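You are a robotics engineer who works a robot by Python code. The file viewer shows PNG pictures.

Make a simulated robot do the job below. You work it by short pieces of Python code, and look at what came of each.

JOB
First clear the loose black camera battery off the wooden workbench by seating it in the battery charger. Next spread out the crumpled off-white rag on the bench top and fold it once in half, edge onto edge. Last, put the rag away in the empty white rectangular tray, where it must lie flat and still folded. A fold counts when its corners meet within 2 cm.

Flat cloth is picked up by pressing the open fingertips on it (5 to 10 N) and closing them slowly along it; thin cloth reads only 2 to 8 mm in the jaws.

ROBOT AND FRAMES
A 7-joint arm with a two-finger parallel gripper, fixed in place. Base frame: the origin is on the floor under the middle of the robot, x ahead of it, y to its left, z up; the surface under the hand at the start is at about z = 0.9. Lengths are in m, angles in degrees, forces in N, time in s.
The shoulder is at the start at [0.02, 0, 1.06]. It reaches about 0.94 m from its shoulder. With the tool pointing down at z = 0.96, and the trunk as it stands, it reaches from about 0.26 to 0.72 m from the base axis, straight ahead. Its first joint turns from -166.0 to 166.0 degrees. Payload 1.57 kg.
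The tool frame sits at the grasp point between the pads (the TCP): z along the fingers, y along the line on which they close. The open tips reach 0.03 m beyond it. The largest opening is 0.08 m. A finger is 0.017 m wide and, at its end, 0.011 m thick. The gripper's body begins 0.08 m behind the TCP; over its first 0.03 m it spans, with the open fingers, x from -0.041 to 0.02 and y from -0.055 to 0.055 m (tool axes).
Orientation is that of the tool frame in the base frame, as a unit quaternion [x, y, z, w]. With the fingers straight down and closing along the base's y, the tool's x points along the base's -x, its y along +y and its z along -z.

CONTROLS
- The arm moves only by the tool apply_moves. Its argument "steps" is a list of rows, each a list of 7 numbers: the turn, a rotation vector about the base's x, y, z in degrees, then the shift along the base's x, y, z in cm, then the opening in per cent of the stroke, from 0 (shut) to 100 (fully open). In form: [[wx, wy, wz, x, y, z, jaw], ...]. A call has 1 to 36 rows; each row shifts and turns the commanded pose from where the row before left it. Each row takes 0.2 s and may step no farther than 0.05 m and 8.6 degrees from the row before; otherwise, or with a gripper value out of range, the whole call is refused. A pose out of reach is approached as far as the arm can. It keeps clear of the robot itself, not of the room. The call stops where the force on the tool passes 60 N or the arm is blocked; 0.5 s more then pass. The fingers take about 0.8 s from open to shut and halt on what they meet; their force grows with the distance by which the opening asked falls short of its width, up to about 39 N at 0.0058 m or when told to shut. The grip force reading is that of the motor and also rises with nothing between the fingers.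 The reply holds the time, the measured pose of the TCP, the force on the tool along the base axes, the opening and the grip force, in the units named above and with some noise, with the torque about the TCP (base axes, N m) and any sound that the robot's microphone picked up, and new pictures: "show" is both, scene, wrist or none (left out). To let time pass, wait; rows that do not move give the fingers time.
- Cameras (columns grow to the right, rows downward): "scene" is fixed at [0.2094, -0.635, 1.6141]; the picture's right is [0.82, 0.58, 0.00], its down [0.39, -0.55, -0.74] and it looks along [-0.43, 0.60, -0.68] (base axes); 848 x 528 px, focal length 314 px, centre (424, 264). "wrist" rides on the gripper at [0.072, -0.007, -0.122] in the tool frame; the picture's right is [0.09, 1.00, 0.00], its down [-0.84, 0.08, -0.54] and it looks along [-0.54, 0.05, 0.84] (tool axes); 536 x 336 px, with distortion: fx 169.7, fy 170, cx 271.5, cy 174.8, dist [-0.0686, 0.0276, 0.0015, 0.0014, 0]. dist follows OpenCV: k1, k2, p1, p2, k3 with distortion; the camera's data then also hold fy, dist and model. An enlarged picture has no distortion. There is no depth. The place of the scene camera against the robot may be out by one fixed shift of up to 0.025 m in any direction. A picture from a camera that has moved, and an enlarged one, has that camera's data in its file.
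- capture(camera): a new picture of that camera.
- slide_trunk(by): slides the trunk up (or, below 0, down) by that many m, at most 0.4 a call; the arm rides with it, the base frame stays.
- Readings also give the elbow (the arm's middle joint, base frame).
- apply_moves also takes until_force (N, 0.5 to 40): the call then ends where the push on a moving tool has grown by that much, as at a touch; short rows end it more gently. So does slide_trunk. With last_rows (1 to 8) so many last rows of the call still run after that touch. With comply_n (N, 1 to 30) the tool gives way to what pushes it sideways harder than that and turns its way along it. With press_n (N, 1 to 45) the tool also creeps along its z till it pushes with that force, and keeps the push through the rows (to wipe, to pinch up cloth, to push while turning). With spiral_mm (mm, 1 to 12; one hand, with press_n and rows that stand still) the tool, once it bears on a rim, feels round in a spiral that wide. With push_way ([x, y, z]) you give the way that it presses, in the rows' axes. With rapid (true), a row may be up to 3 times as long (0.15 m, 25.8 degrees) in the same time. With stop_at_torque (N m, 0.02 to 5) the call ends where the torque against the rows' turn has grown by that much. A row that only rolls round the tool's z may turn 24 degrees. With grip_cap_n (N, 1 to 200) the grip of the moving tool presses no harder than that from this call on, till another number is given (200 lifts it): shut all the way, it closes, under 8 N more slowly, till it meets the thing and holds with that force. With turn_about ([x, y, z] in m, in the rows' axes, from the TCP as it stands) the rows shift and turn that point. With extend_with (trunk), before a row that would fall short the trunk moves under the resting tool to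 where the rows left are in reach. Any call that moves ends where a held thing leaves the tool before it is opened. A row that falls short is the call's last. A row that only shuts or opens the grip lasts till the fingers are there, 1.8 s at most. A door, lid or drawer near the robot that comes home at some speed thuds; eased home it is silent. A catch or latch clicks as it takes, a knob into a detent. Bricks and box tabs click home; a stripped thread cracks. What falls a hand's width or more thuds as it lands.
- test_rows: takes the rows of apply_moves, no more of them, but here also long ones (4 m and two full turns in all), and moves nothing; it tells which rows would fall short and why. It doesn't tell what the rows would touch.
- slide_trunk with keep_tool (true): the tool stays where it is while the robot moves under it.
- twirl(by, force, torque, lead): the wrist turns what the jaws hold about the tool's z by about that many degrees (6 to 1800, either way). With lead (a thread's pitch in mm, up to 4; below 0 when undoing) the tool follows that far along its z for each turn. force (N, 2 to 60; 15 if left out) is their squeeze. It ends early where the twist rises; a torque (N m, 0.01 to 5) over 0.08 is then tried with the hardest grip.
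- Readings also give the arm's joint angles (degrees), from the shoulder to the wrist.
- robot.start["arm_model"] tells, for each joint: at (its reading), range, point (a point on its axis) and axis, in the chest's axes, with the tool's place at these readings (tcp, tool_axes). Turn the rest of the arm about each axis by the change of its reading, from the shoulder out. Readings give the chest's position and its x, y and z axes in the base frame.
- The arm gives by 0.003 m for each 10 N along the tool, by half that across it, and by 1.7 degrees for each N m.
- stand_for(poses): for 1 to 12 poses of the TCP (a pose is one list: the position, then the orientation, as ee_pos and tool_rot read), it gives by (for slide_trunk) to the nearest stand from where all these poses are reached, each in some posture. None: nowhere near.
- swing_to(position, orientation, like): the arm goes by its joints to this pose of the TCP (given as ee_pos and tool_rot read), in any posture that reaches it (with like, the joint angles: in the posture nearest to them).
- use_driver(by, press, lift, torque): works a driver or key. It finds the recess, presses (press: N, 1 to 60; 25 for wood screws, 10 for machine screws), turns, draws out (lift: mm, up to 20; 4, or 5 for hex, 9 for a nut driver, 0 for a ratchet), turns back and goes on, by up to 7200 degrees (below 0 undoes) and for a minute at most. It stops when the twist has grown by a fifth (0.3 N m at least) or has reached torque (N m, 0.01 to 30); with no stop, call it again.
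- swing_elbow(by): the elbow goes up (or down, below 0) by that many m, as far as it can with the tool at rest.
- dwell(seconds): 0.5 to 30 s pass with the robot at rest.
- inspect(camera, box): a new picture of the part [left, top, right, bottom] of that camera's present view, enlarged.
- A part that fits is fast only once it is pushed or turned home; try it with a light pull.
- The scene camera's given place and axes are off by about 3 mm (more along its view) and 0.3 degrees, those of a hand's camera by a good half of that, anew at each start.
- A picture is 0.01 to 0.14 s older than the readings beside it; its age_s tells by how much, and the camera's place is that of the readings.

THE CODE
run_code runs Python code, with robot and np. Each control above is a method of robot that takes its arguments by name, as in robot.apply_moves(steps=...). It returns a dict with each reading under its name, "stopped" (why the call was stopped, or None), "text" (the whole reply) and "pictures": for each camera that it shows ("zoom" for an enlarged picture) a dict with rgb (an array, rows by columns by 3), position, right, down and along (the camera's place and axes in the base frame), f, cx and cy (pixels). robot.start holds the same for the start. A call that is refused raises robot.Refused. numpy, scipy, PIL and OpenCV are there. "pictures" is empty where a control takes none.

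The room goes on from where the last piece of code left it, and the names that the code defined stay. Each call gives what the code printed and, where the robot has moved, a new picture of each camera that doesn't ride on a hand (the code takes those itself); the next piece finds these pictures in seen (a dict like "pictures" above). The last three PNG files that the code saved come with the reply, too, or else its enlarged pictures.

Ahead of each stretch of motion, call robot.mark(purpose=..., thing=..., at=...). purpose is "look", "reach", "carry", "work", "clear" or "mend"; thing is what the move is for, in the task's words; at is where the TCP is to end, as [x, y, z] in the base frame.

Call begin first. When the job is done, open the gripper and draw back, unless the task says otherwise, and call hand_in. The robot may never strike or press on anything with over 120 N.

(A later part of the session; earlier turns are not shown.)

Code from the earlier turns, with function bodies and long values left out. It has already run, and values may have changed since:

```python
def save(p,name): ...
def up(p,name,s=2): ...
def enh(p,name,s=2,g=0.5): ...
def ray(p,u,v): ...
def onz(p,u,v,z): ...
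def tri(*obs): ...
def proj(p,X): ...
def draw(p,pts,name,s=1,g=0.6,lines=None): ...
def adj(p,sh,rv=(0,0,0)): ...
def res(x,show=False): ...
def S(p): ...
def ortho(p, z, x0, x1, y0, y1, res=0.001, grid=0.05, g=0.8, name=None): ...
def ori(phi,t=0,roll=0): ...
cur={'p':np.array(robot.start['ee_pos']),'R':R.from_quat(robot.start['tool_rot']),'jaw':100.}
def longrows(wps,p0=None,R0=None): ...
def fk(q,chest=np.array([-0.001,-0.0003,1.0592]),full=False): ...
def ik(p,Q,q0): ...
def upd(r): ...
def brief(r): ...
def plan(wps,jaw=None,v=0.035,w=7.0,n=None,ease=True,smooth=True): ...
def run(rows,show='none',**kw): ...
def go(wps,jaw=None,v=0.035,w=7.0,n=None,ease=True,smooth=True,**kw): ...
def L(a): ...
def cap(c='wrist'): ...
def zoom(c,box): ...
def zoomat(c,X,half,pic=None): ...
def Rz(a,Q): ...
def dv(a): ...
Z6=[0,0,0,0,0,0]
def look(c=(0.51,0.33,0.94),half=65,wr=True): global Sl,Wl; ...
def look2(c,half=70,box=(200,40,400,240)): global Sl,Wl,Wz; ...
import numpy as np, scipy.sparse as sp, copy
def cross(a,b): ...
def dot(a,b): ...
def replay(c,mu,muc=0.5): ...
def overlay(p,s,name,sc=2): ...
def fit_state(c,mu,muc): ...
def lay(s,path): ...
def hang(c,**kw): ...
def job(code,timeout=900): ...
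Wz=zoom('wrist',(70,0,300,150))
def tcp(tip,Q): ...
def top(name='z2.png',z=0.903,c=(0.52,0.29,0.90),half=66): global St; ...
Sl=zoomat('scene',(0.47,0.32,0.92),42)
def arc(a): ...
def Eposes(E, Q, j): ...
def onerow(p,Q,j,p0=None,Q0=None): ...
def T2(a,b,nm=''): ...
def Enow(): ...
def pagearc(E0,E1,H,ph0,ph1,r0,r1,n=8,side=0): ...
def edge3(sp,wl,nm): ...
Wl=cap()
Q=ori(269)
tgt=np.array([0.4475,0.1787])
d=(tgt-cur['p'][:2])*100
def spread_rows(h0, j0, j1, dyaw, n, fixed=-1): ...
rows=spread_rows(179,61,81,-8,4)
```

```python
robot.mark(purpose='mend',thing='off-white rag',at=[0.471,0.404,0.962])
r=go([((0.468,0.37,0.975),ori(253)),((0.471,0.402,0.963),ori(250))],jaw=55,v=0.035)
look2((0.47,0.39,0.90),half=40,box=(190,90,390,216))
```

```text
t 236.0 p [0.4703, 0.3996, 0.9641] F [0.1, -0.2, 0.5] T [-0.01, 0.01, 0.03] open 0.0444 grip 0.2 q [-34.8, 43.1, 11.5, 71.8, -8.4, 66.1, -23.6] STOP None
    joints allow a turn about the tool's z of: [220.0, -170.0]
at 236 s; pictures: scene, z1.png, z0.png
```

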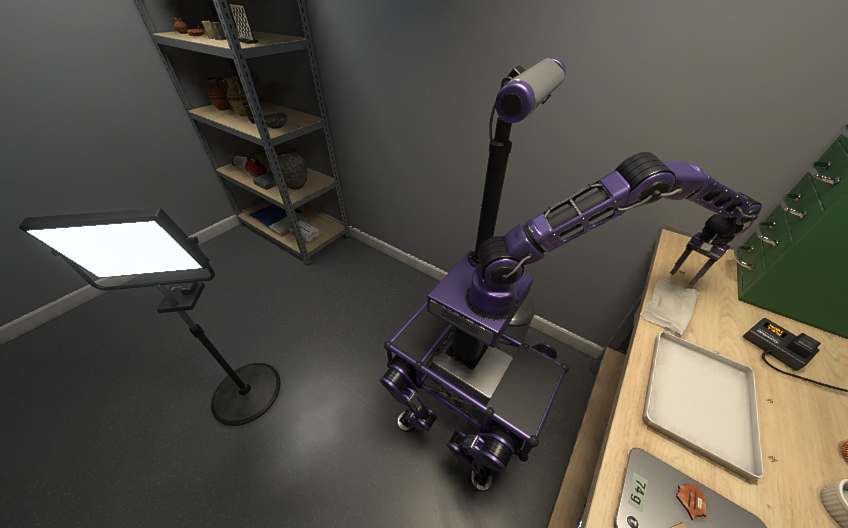

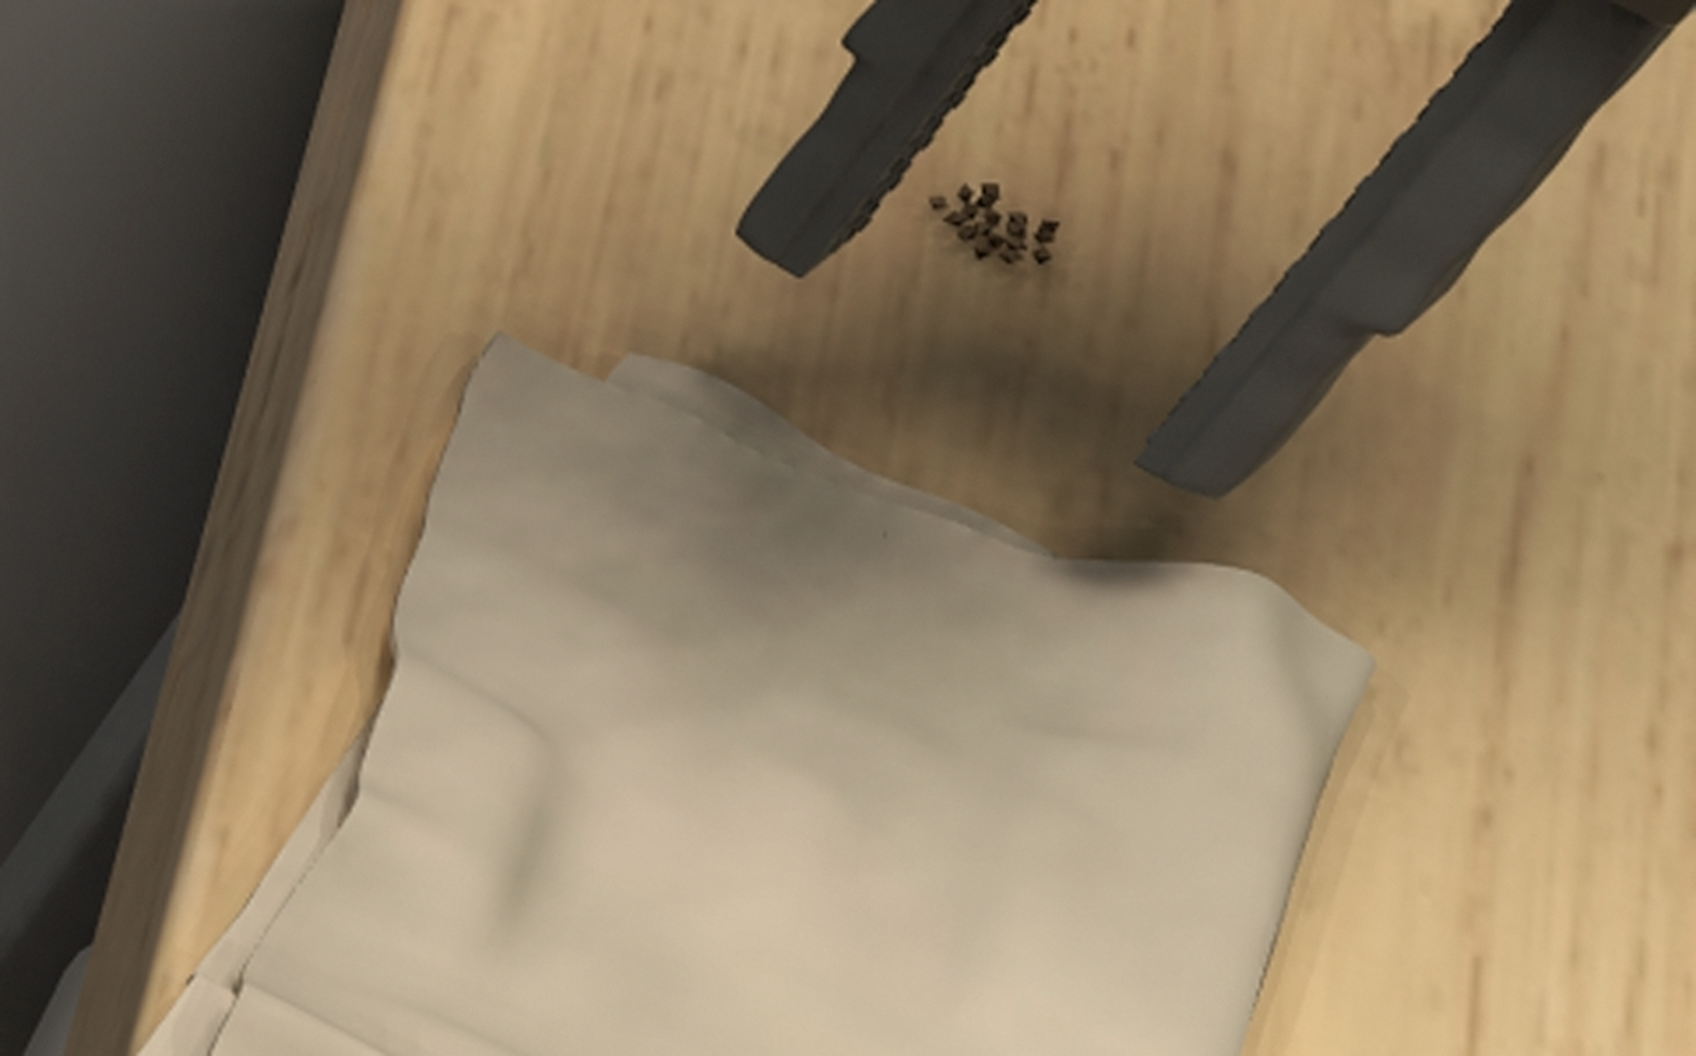

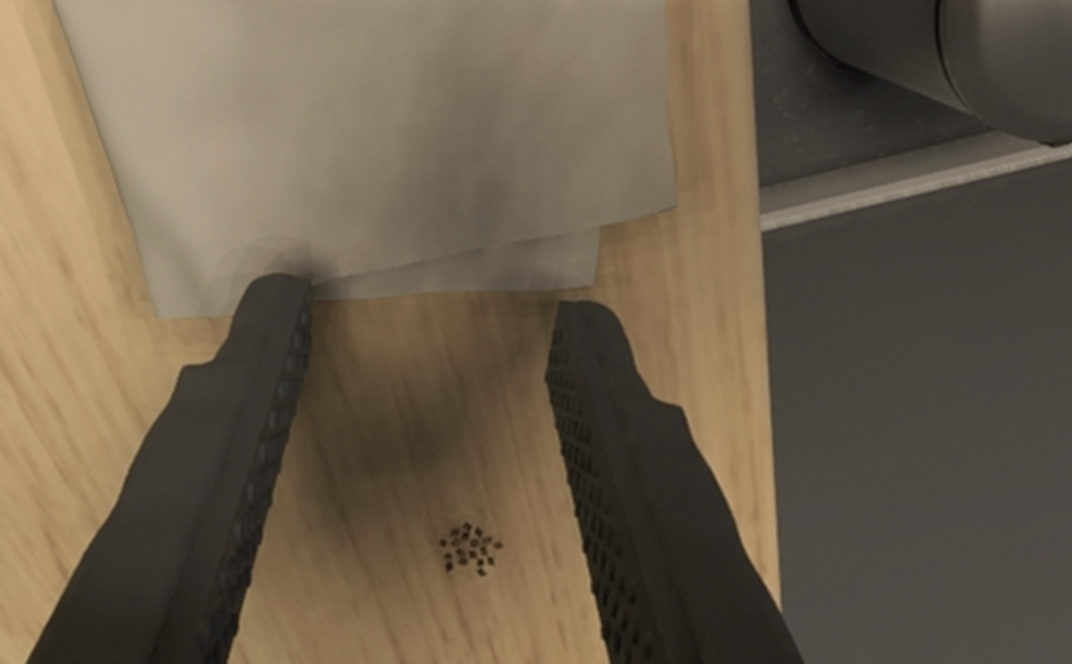

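```python
C3=T2((499,331),(676,207),'C3'); C1=T2((629,353),(593,287),'C1'); F=T2((1375,660),(157,319),'foldend')
print(L(C3-C1),np.linalg.norm(C3-C1))
edge3([(560,362),(605,381),(700,420),(790,465),(900,505),(1000,540)],[(676,207),(600,226),(480,247),(400,266),(315,283)],'top')
edge3([(690,365),(760,400),(850,465),(950,500),(1030,542)],[(593,287),(520,289),(430,292),(370,298),(315,300)],'low')
ortho(Wl,0.903,0.39,0.56,0.33,0.44,0.00018,0.01,0.9,'z2.png')
```

```text
C3 [0.4183, 0.3941, 0.9087] [ 0.0011 -0.0005 -0.0004] tool [0.0225, 0.047, 0.0556]
C1 [0.4372, 0.41, 0.9021] [ 0.001  -0.0004 -0.0003] tool [0.0011, 0.0346, 0.0621]
foldend [0.5305, 0.3885, 0.912] [0.0013 0.     0.0006] tool [-0.01, -0.0605, 0.0519]
[-0.0188, -0.0159, 0.0066] 0.025498400898719117
top (560, 362) [0.426, 0.3937, 0.9081] 0.0
top (605, 381) [0.4321, 0.3939, 0.9077] 0.0001
top (700, 420) [0.445, 0.3933, 0.9073] 0.0001
top (790, 465) [0.4578, 0.3931, 0.9053] 0.0
top (900, 505) [0.472, 0.3926, 0.9056] 0.0001
top (1000, 540) [0.4845, 0.3921, 0.9063] 0.0001
low (690, 365) [0.4427, 0.4065, 0.9068] 0.0
low (760, 400) [0.4522, 0.4044, 0.9067] 0.0001
low (850, 465) [0.4664, 0.4032, 0.9019] 0.0001
low (950, 500) [0.4785, 0.3998, 0.9045] 0.0
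low (1030, 542) [0.4895, 0.3986, 0.9032] 0.0
at 236 s; pictures: z2.png
```

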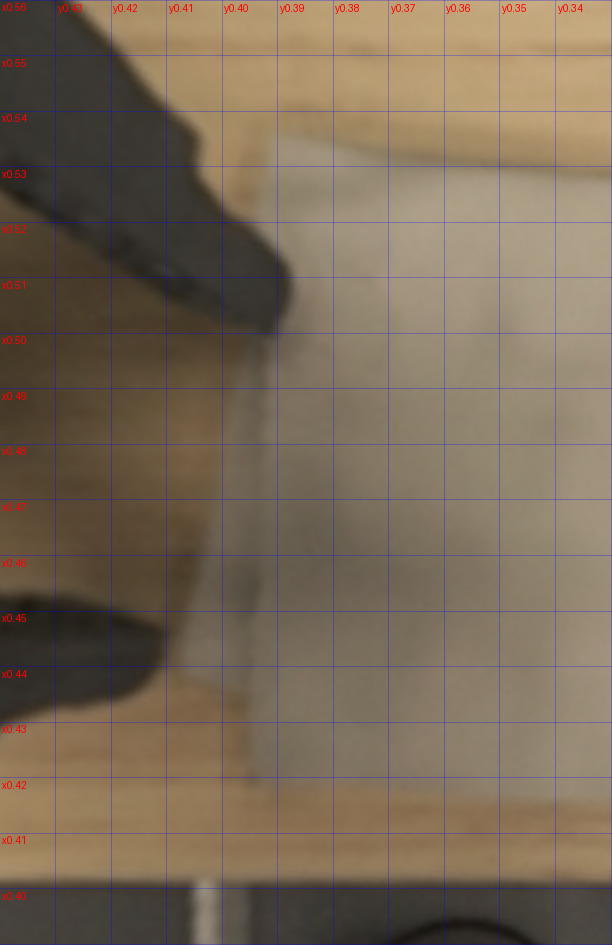

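```python
A=np.array([0.4445,0.410]);B=np.array([0.495,0.381]); h0=np.degrees(np.arctan2(*(B-A)[::-1])); Q=ori(h0+270,0,1.8); print(h0)
m=(A+B)/2; p=tcp([m[0],m[1],0.909],Q)
robot.mark(purpose='mend',thing='off-white rag',at=[float(p[0]),float(p[1]),0.932])
r=go([(p+[0,0,0.010],Q),(p,Q)],jaw=59,v=0.015)
r=run([[0,0,0,0,0,-0.2,59]]*6,until_force=3)
look2((0.47,0.39,0.90),half=40,box=(190,90,390,216))
```

```text
-29.866916851512972
t 237.4 p [0.469, 0.3965, 0.9381] F [-0.1, 0.3, 0.4] T [0.02, 0.02, 0.02] open 0.047 grip 0.0 q [-36.8, 43.3, 8.4, 75.4, -8.1, 61.2, -13.0] STOP None
    joints allow a turn about the tool's z of: [220.0, -180.0]
t 239.2 p [0.4699, 0.396, 0.9324] F [-0.2, -0.6, 0.8] T [-0.03, 0.0, 0.01] open 0.047 grip 0.1 q [-36.8, 43.8, 8.4, 75.7, -8.1, 60.5, -13.0] STOP stopped in row 6: the force on the tool changed by as much as was asked; the commanded pose now lies on the row's line, as far along as the tool got
    joints allow a turn about the tool's z of: [220.0, -180.0]
    stopped in row 6: the force on the tool changed by as much as was asked; the commanded pose now lies on the row's line, as far along as the tool got
at 239 s; pictures: scene, z1.png, z0.png
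```

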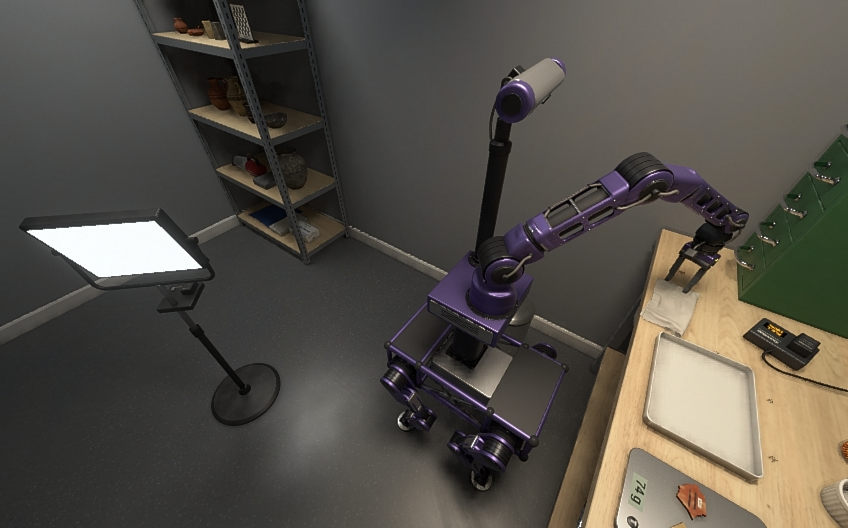

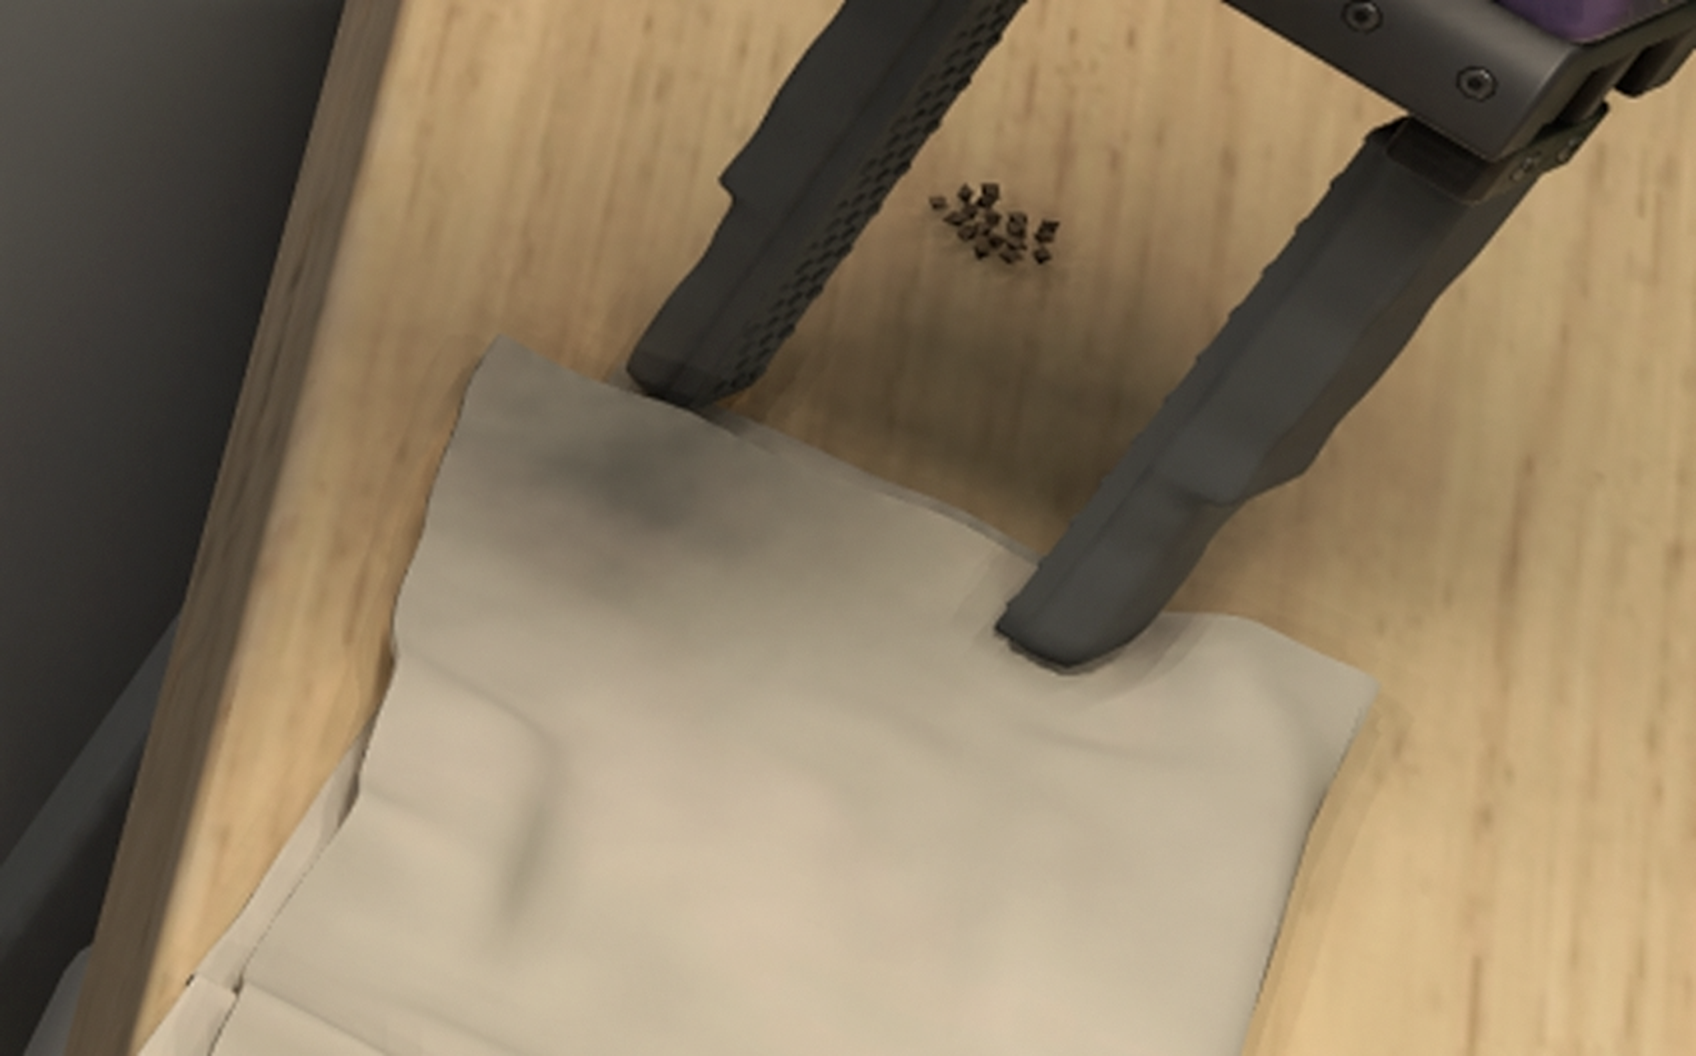

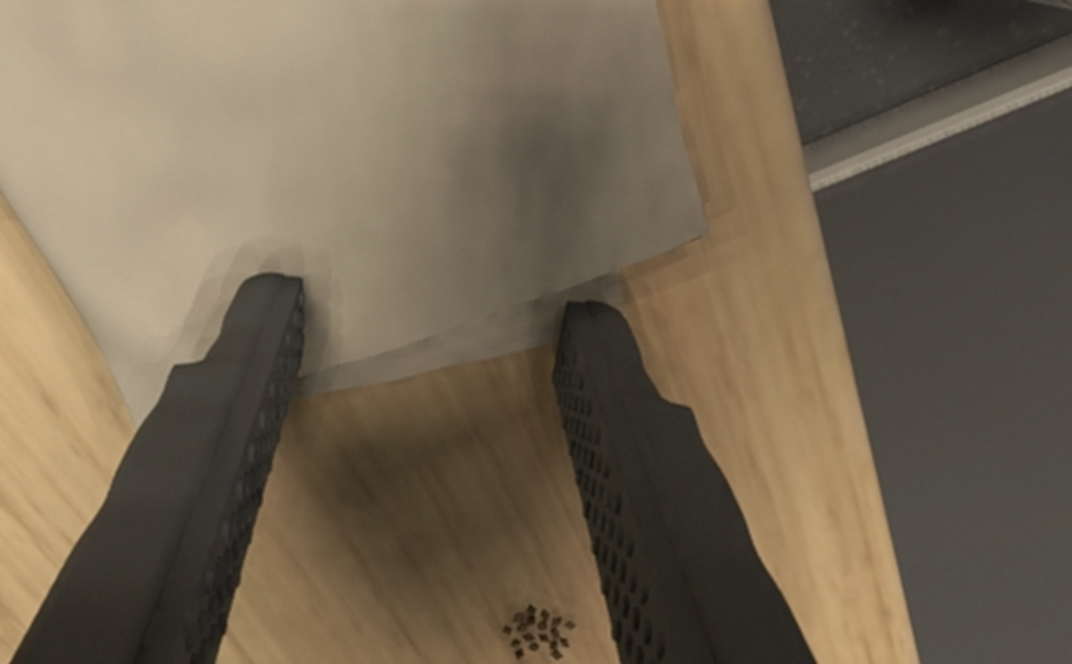

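```python
r=run([Z6+[59]]*4,press_n=6)
print(r['text'][:700])
```

```text
t 240.2 p [0.4699, 0.396, 0.9321] F [0.0, -0.6, 6.1] T [0.0, 0.12, 0.02] open 0.047 grip 0.1 q [-36.7, 43.9, 8.5, 75.6, -8.1, 60.5, -13.1] STOP None
    mean force: [-0.25, -0.18, 4.6]
    joints allow a turn about the tool's z of: [220.0, -180.0]
clock: 240.2
ee_pos: [0.4699, 0.396, 0.9321]
tool_rot: [-0.498, 0.867, -0.009, 0.009]
contact_force: [0.0, -0.6, 6.1]
mean force: [-0.25, -0.18, 4.6]
torque: [0.0, 0.12, 0.02]
opening: 0.047
finger_force: 0.1
joint angles: [-36.7, 43.9, 8.5, 75.6, -8.1, 60.5, -13.1]
elbow: [0.2392, 0.1706, 1.2947]
joints allow a turn about the tool's z of: [220.0, -180.0]
trunk travel left (down, up): [-0.075, 0.04]
chest position: [-0.0013, -0.0016, 1.0595]
chest axes: [[1.0, 0.0, 0.0003], [0.0, 1.0, 0.0003], [-0.0003, -0.0003, 1.0]]
at 240 s; pictures: scene
```

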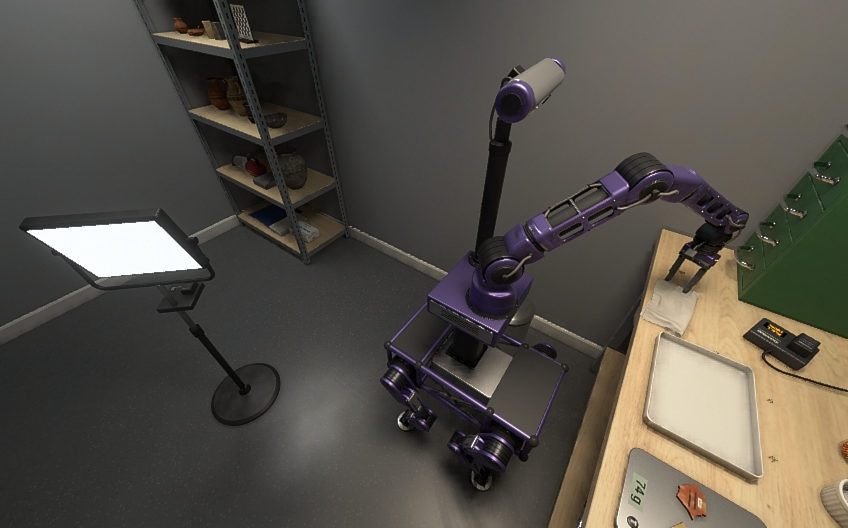

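```python
robot.mark(purpose='mend',thing='off-white rag',at=[0.477,0.397,0.932])
rows=spread_rows(h0,59,75,7,3); print(rows)
r=run(rows+[Z6+[75]],press_n=7)
look2((0.47,0.36,0.90),half=52,box=(170,70,410,220))
```

```text
[[0, 0, 2.3333333333333335, 0.24314464578929879, -3.3787127713333365e-05, 0.0, 64.33333333333333], [0, 0, 2.3333333333333335, 0.24680259300225577, 0.01764892229313992, 0.0, 69.66666666666667], [0, 0, 2.3333333333333335, 0.24941749984043124, 0.035616521424651146, 0.0, 75.0]]
t 241.2 p [0.4761, 0.3974, 0.9329] F [-1.7, 0.1, 7.5] T [0.09, 0.28, -0.01] open 0.0601 grip 0.5 q [-35.5, 44.7, 9.9, 74.3, -9.3, 60.8, -19.4] STOP None
    joints allow a turn about the tool's z of: [220.0, -170.0]
at 241 s; pictures: scene, z1.png, z0.png
```

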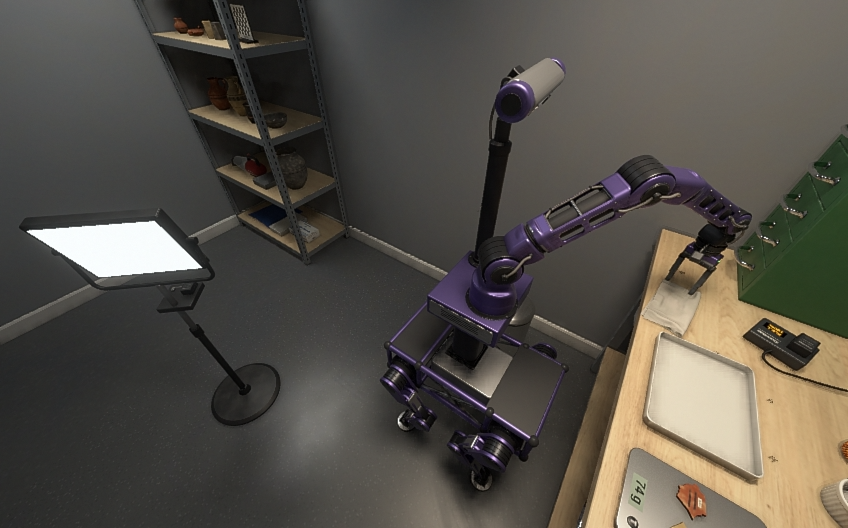

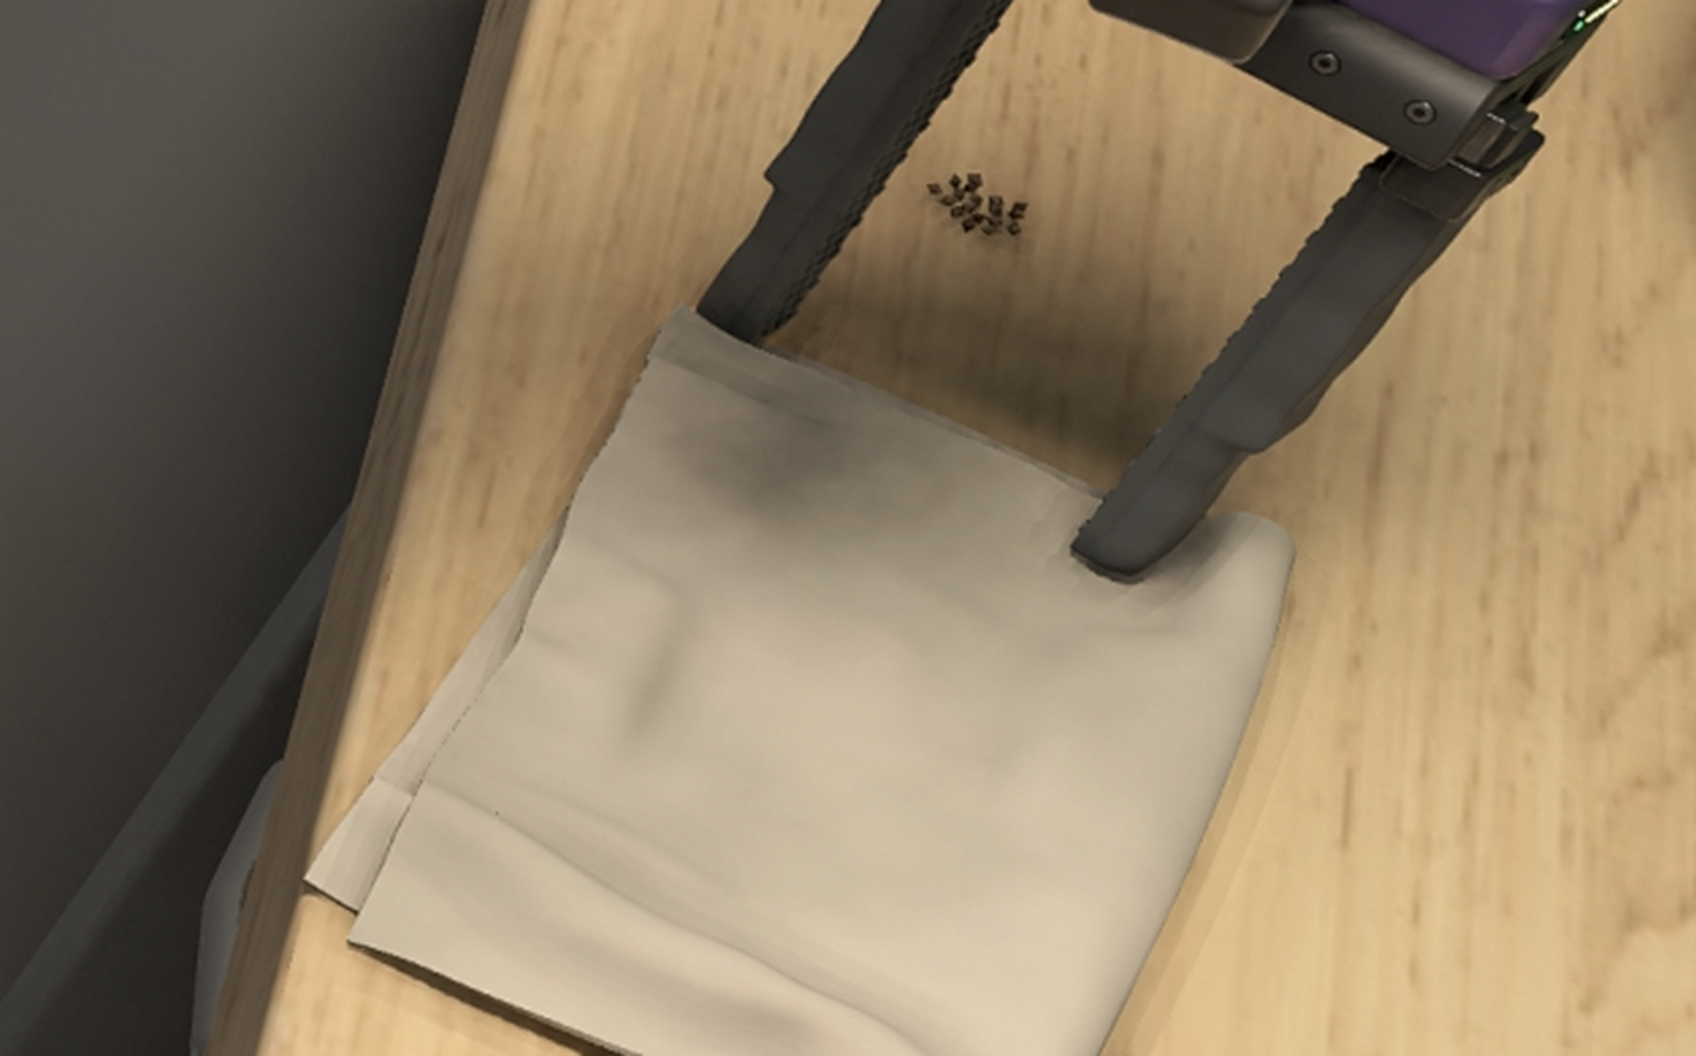

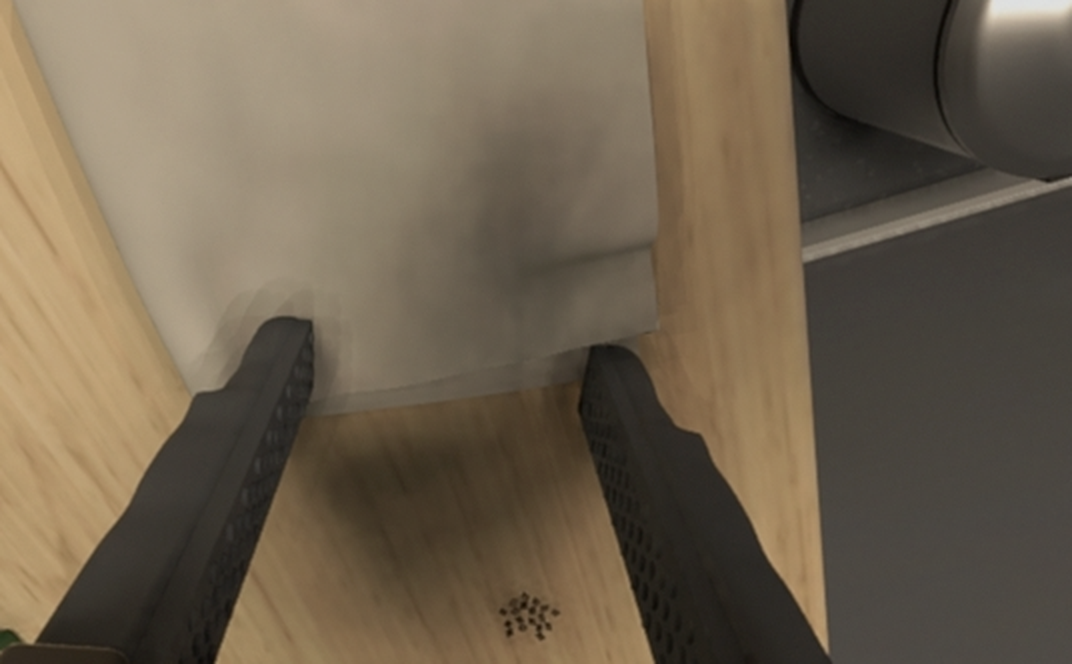

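```python
C3=T2((684,304),(659,329),'C3')
for nm,(u,v),z in (('C2',(303,880),0.902),('C4',(347,941),0.904)): print(nm,L(onz(Sl,u/2,v/2,z)))
top(c=(0.47,0.29,0.90),half=62)
```

```text
C3 [0.4323, 0.396, 0.911] [ 0.0008 -0.0004 -0.0003] tool [0.019, 0.0402, 0.0207]
C2 [0.3958, 0.2034, 0.902]
C4 [0.4039, 0.1905, 0.904]
at 241 s; pictures: z2.png
```

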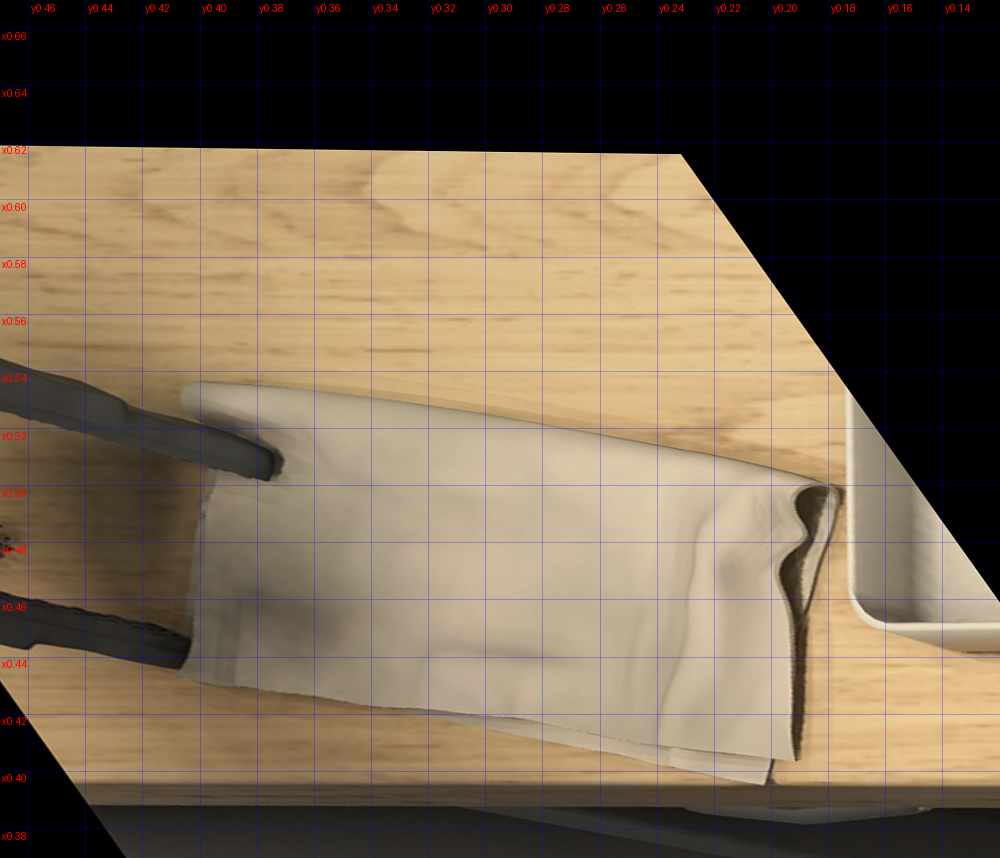

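```python
robot.mark(purpose='clear',thing='off-white rag',at=[0.476,0.40,0.962])
r=go([((0.4761,0.3995,0.948),cur['R']),((0.475,0.398,0.965),ori(250))],v=0.02)
look2((0.47,0.36,0.90),half=52,box=(170,70,410,220))
```

```text
t 242.2 p [0.4744, 0.3977, 0.9613] F [0.0, 0.2, -0.7] T [-0.03, -0.01, -0.01] open 0.06 grip 0.0 q [-34.3, 43.4, 11.7, 71.7, -8.8, 65.8, -24.1] STOP None
    joints allow a turn about the tool's z of: [220.0, -170.0]
at 242 s; pictures: scene, z1.png, z0.png
```

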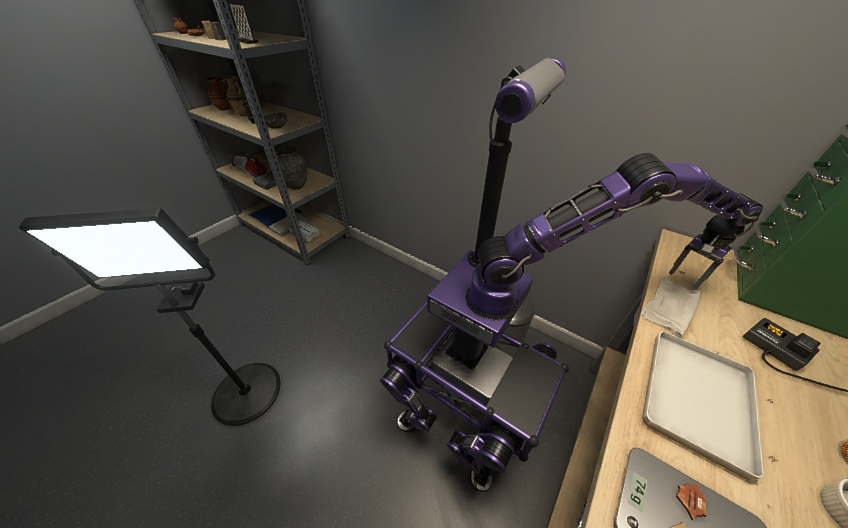

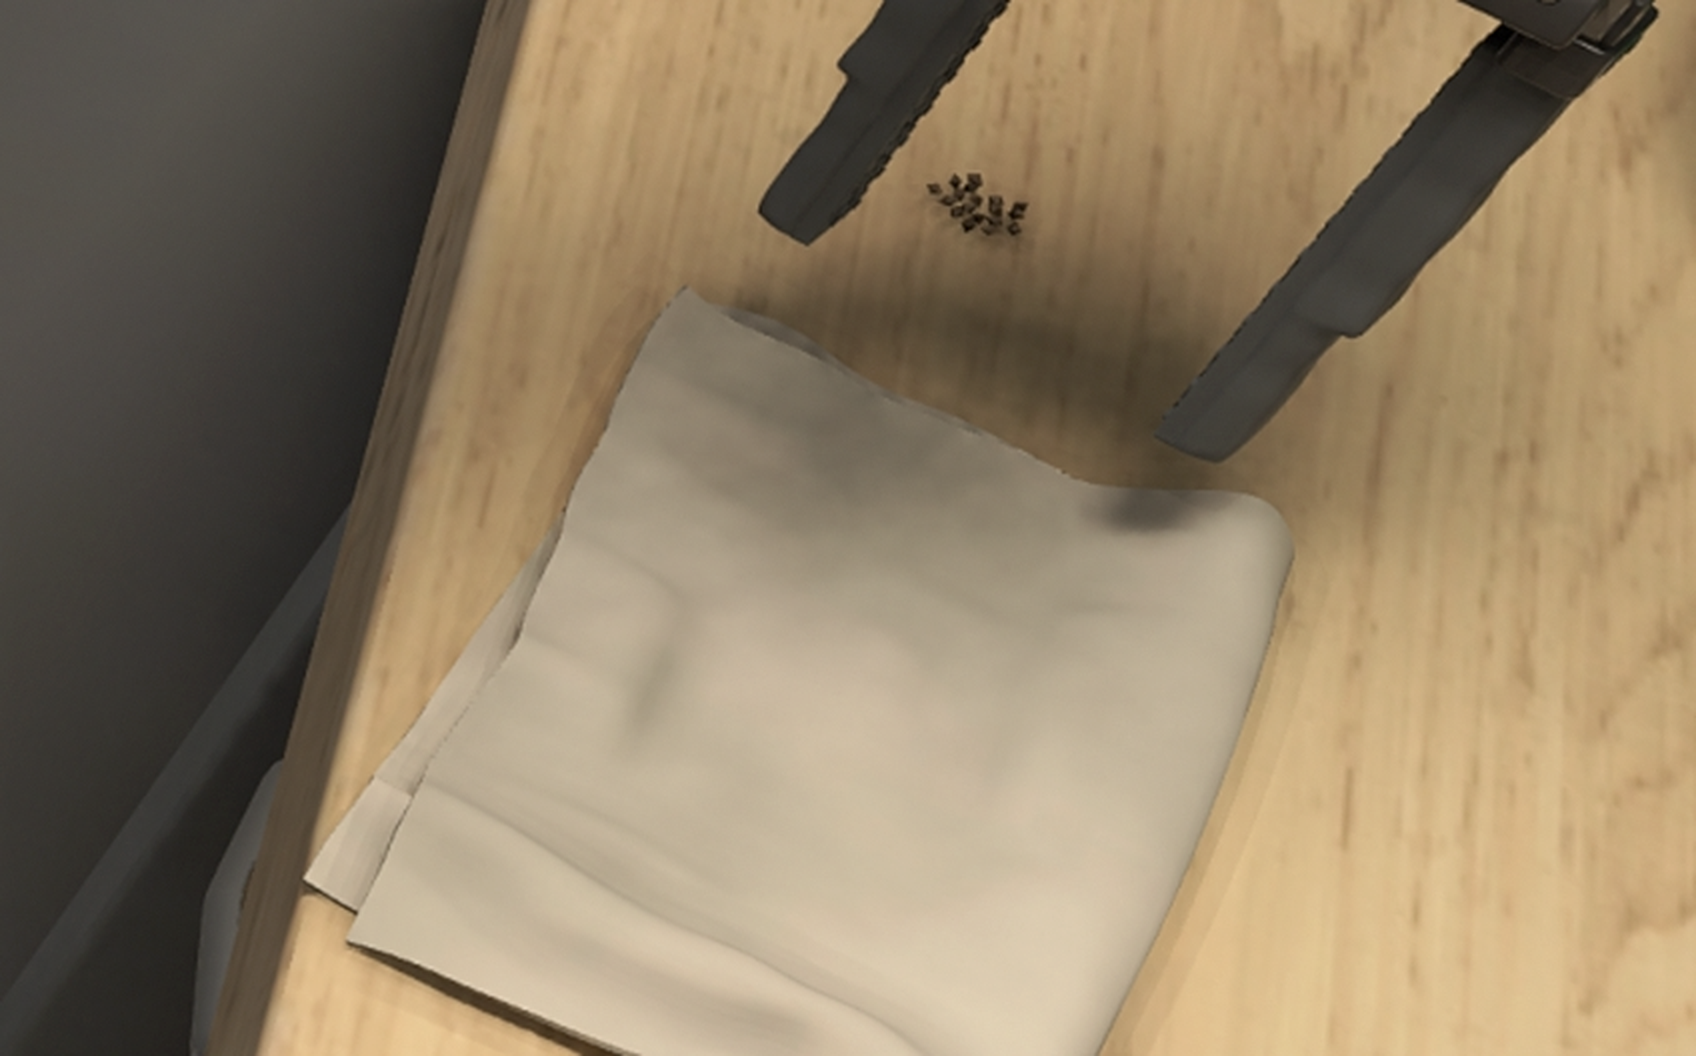

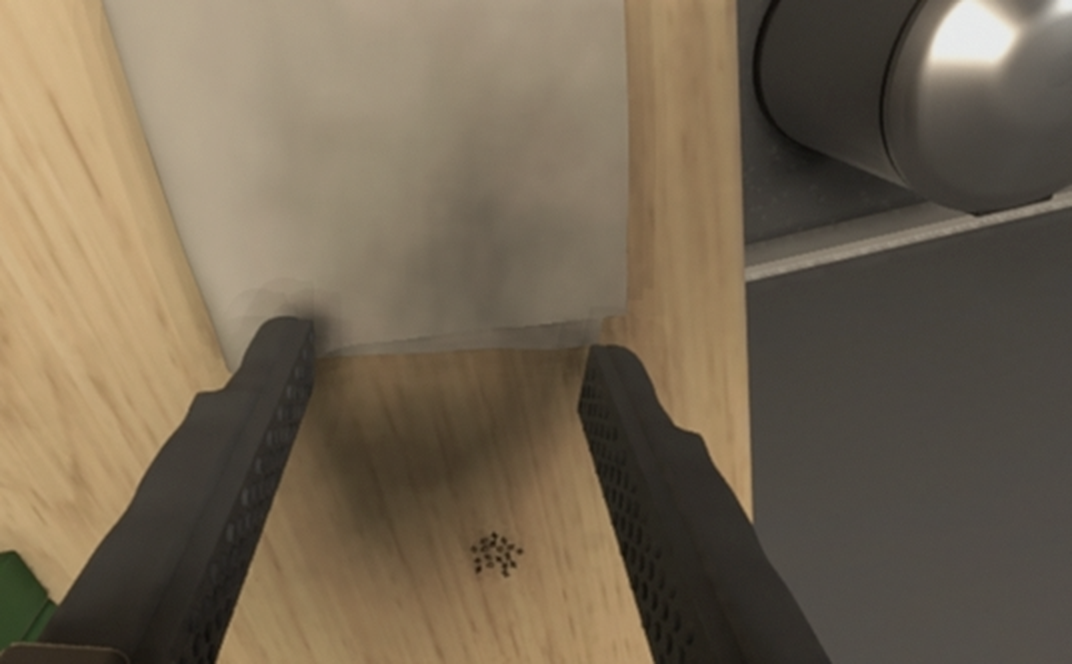

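```python
C3=T2((686,286),(625,314),'C3'); C1=onz(Wz,600/2,345/2,0.902); print('C1',L(C1),np.linalg.norm(C3-C1))
F=T2((1293,545),(229,372),'foldend')
Q=ori(260)
robot.mark(purpose='reach',thing='off-white rag',at=[0.467,0.201,0.957])
r=go([((0.472,0.30,0.970),ori(255)),((0.467,0.204,0.960),Q)],jaw=70,v=0.04)
look2((0.455,0.21,0.90),half=36,box=(180,80,400,218))
```

```text
C3 [0.4318, 0.4011, 0.9116] [ 0.0008 -0.0004 -0.0003] tool [0.011, 0.0413, 0.0497]
C1 [0.4388, 0.4119, 0.902] 0.016002285960537932
foldend [0.5341, 0.3916, 0.9104] [0.0006 0.     0.0003] tool [-0.0142, -0.0583, 0.0509]
t 244.0 p [0.4691, 0.2034, 0.9585] F [0.8, -0.3, 0.0] T [0.02, 0.01, -0.02] open 0.0568 grip 0.0 q [-14.2, 27.0, 13.1, 100.7, -7.5, 53.1, -49.2] STOP None
    joints allow a turn about the tool's z of: [270.0, -160.0]
at 244 s; pictures: scene, z1.png, z0.png
```

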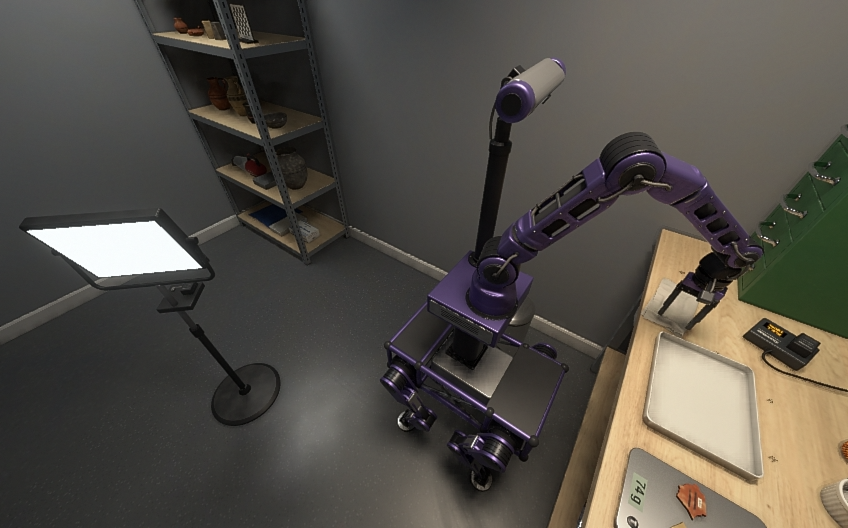

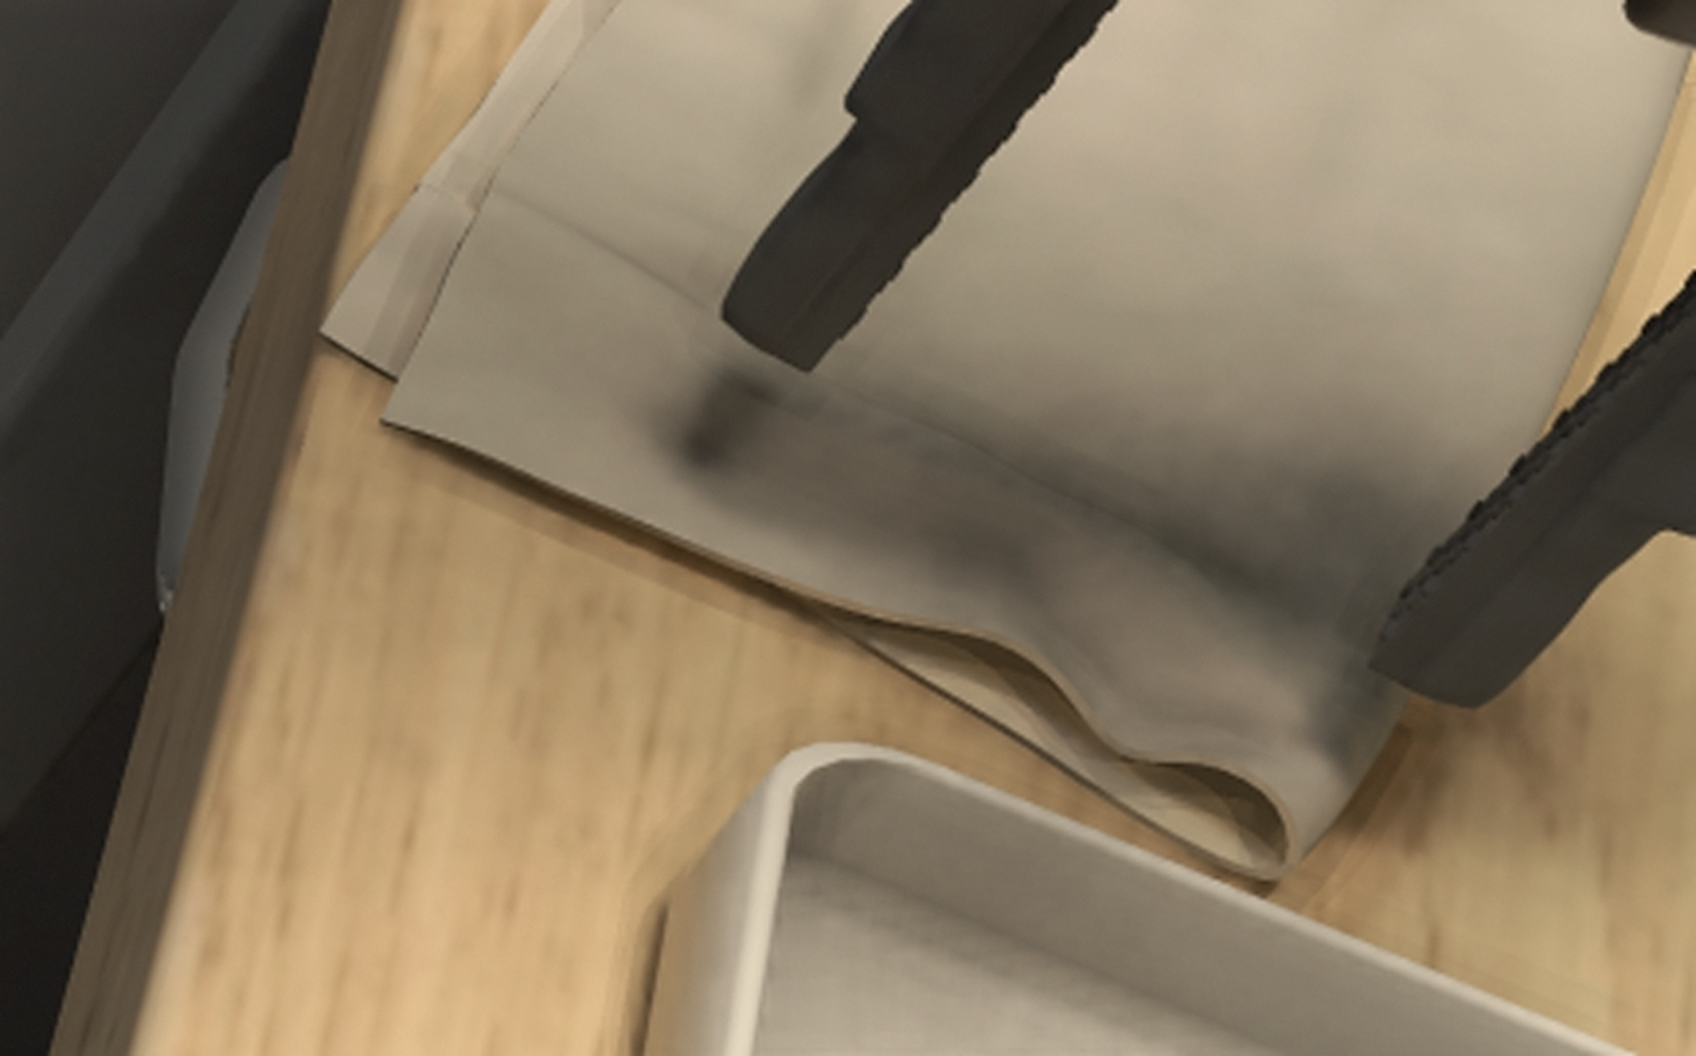

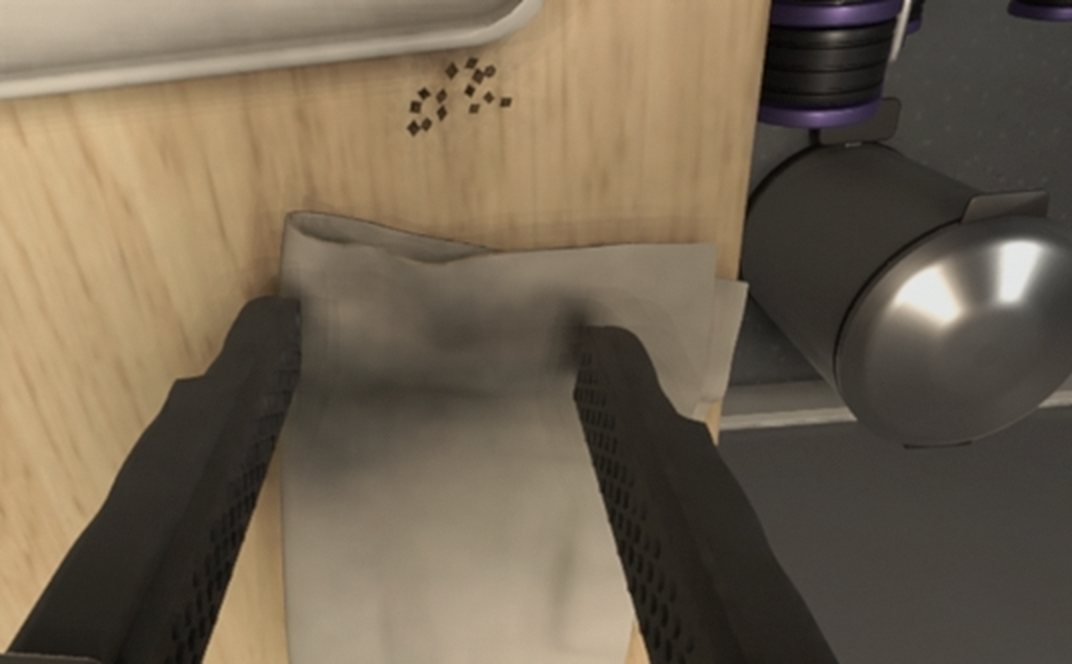

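```python
C2=T2((319,333),(748,283),'C2'); C4=T2((382,420),(713,242),'C4'); print(L(C4-C2),np.linalg.norm(C4-C2))
T2((1290,850),(288,217),'fold end')
edge3([(600,505),(800,585),(980,635),(1060,690),(1130,757),(1210,765),(1275,810)],[(713,242),(600,247),(500,253),(445,263),(400,255),(360,243),(320,238),(295,225)],'top')
edge3([(850,630),(950,695),(1050,760),(1150,830),(1250,878)],[(500,251),(440,241),(380,226),(330,215),(295,211)],'low')
for v in (260,300,450,550,650): print(v,L(onz(Wz,{260:283,300:280,450:281,550:285,650:288}[v]/2,v/2,0.906)))
ortho(Wl,0.904,0.38,0.54,0.15,0.28,0.00018,0.01,0.9,'z2.png')
```

```text
C2 [0.3966, 0.2034, 0.9009] [ 0.0007 -0.0006 -0.0005] tool [0.013, 0.0716, 0.0573]
C4 [0.4055, 0.1929, 0.9007] [ 0.001  -0.0007 -0.0005] tool [0.0217, 0.061, 0.0575]
[0.0089, -0.0105, -0.0002] 0.01370583593922553
fold end [0.4993, 0.1757, 0.9099] [ 0.0017 -0.0003  0.0003] tool [0.0217, -0.0345, 0.0488]
top (600, 505) [0.4268, 0.1895, 0.9058] 0.0
top (800, 585) [0.4475, 0.1883, 0.9074] 0.0001
top (980, 635) [0.4643, 0.1874, 0.9118] 0.0001
top (1060, 690) [0.4741, 0.1873, 0.9087] 0.0
top (1130, 757) [0.4831, 0.1856, 0.9049] 0.0
top (1210, 765) [0.4879, 0.1813, 0.9123] 0.0001
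top (1275, 810) [0.4952, 0.18, 0.9109] 0.0
low (850, 630) [0.4553, 0.1895, 0.9025] 0.0005
low (950, 695) [0.466, 0.1869, 0.9017] 0.0
low (1050, 760) [0.4768, 0.1835, 0.9014] 0.0
low (1150, 830) [0.4877, 0.1802, 0.9003] 0.0001
low (1250, 878) [0.4971, 0.177, 0.9024] 0.0
260 [0.5049, 0.1859, 0.906]
300 [0.5075, 0.1953, 0.906]
450 [0.5156, 0.2361, 0.906]
550 [0.5212, 0.2694, 0.906]
650 [0.5282, 0.3091, 0.906]
at 244 s; pictures: z2.png
```

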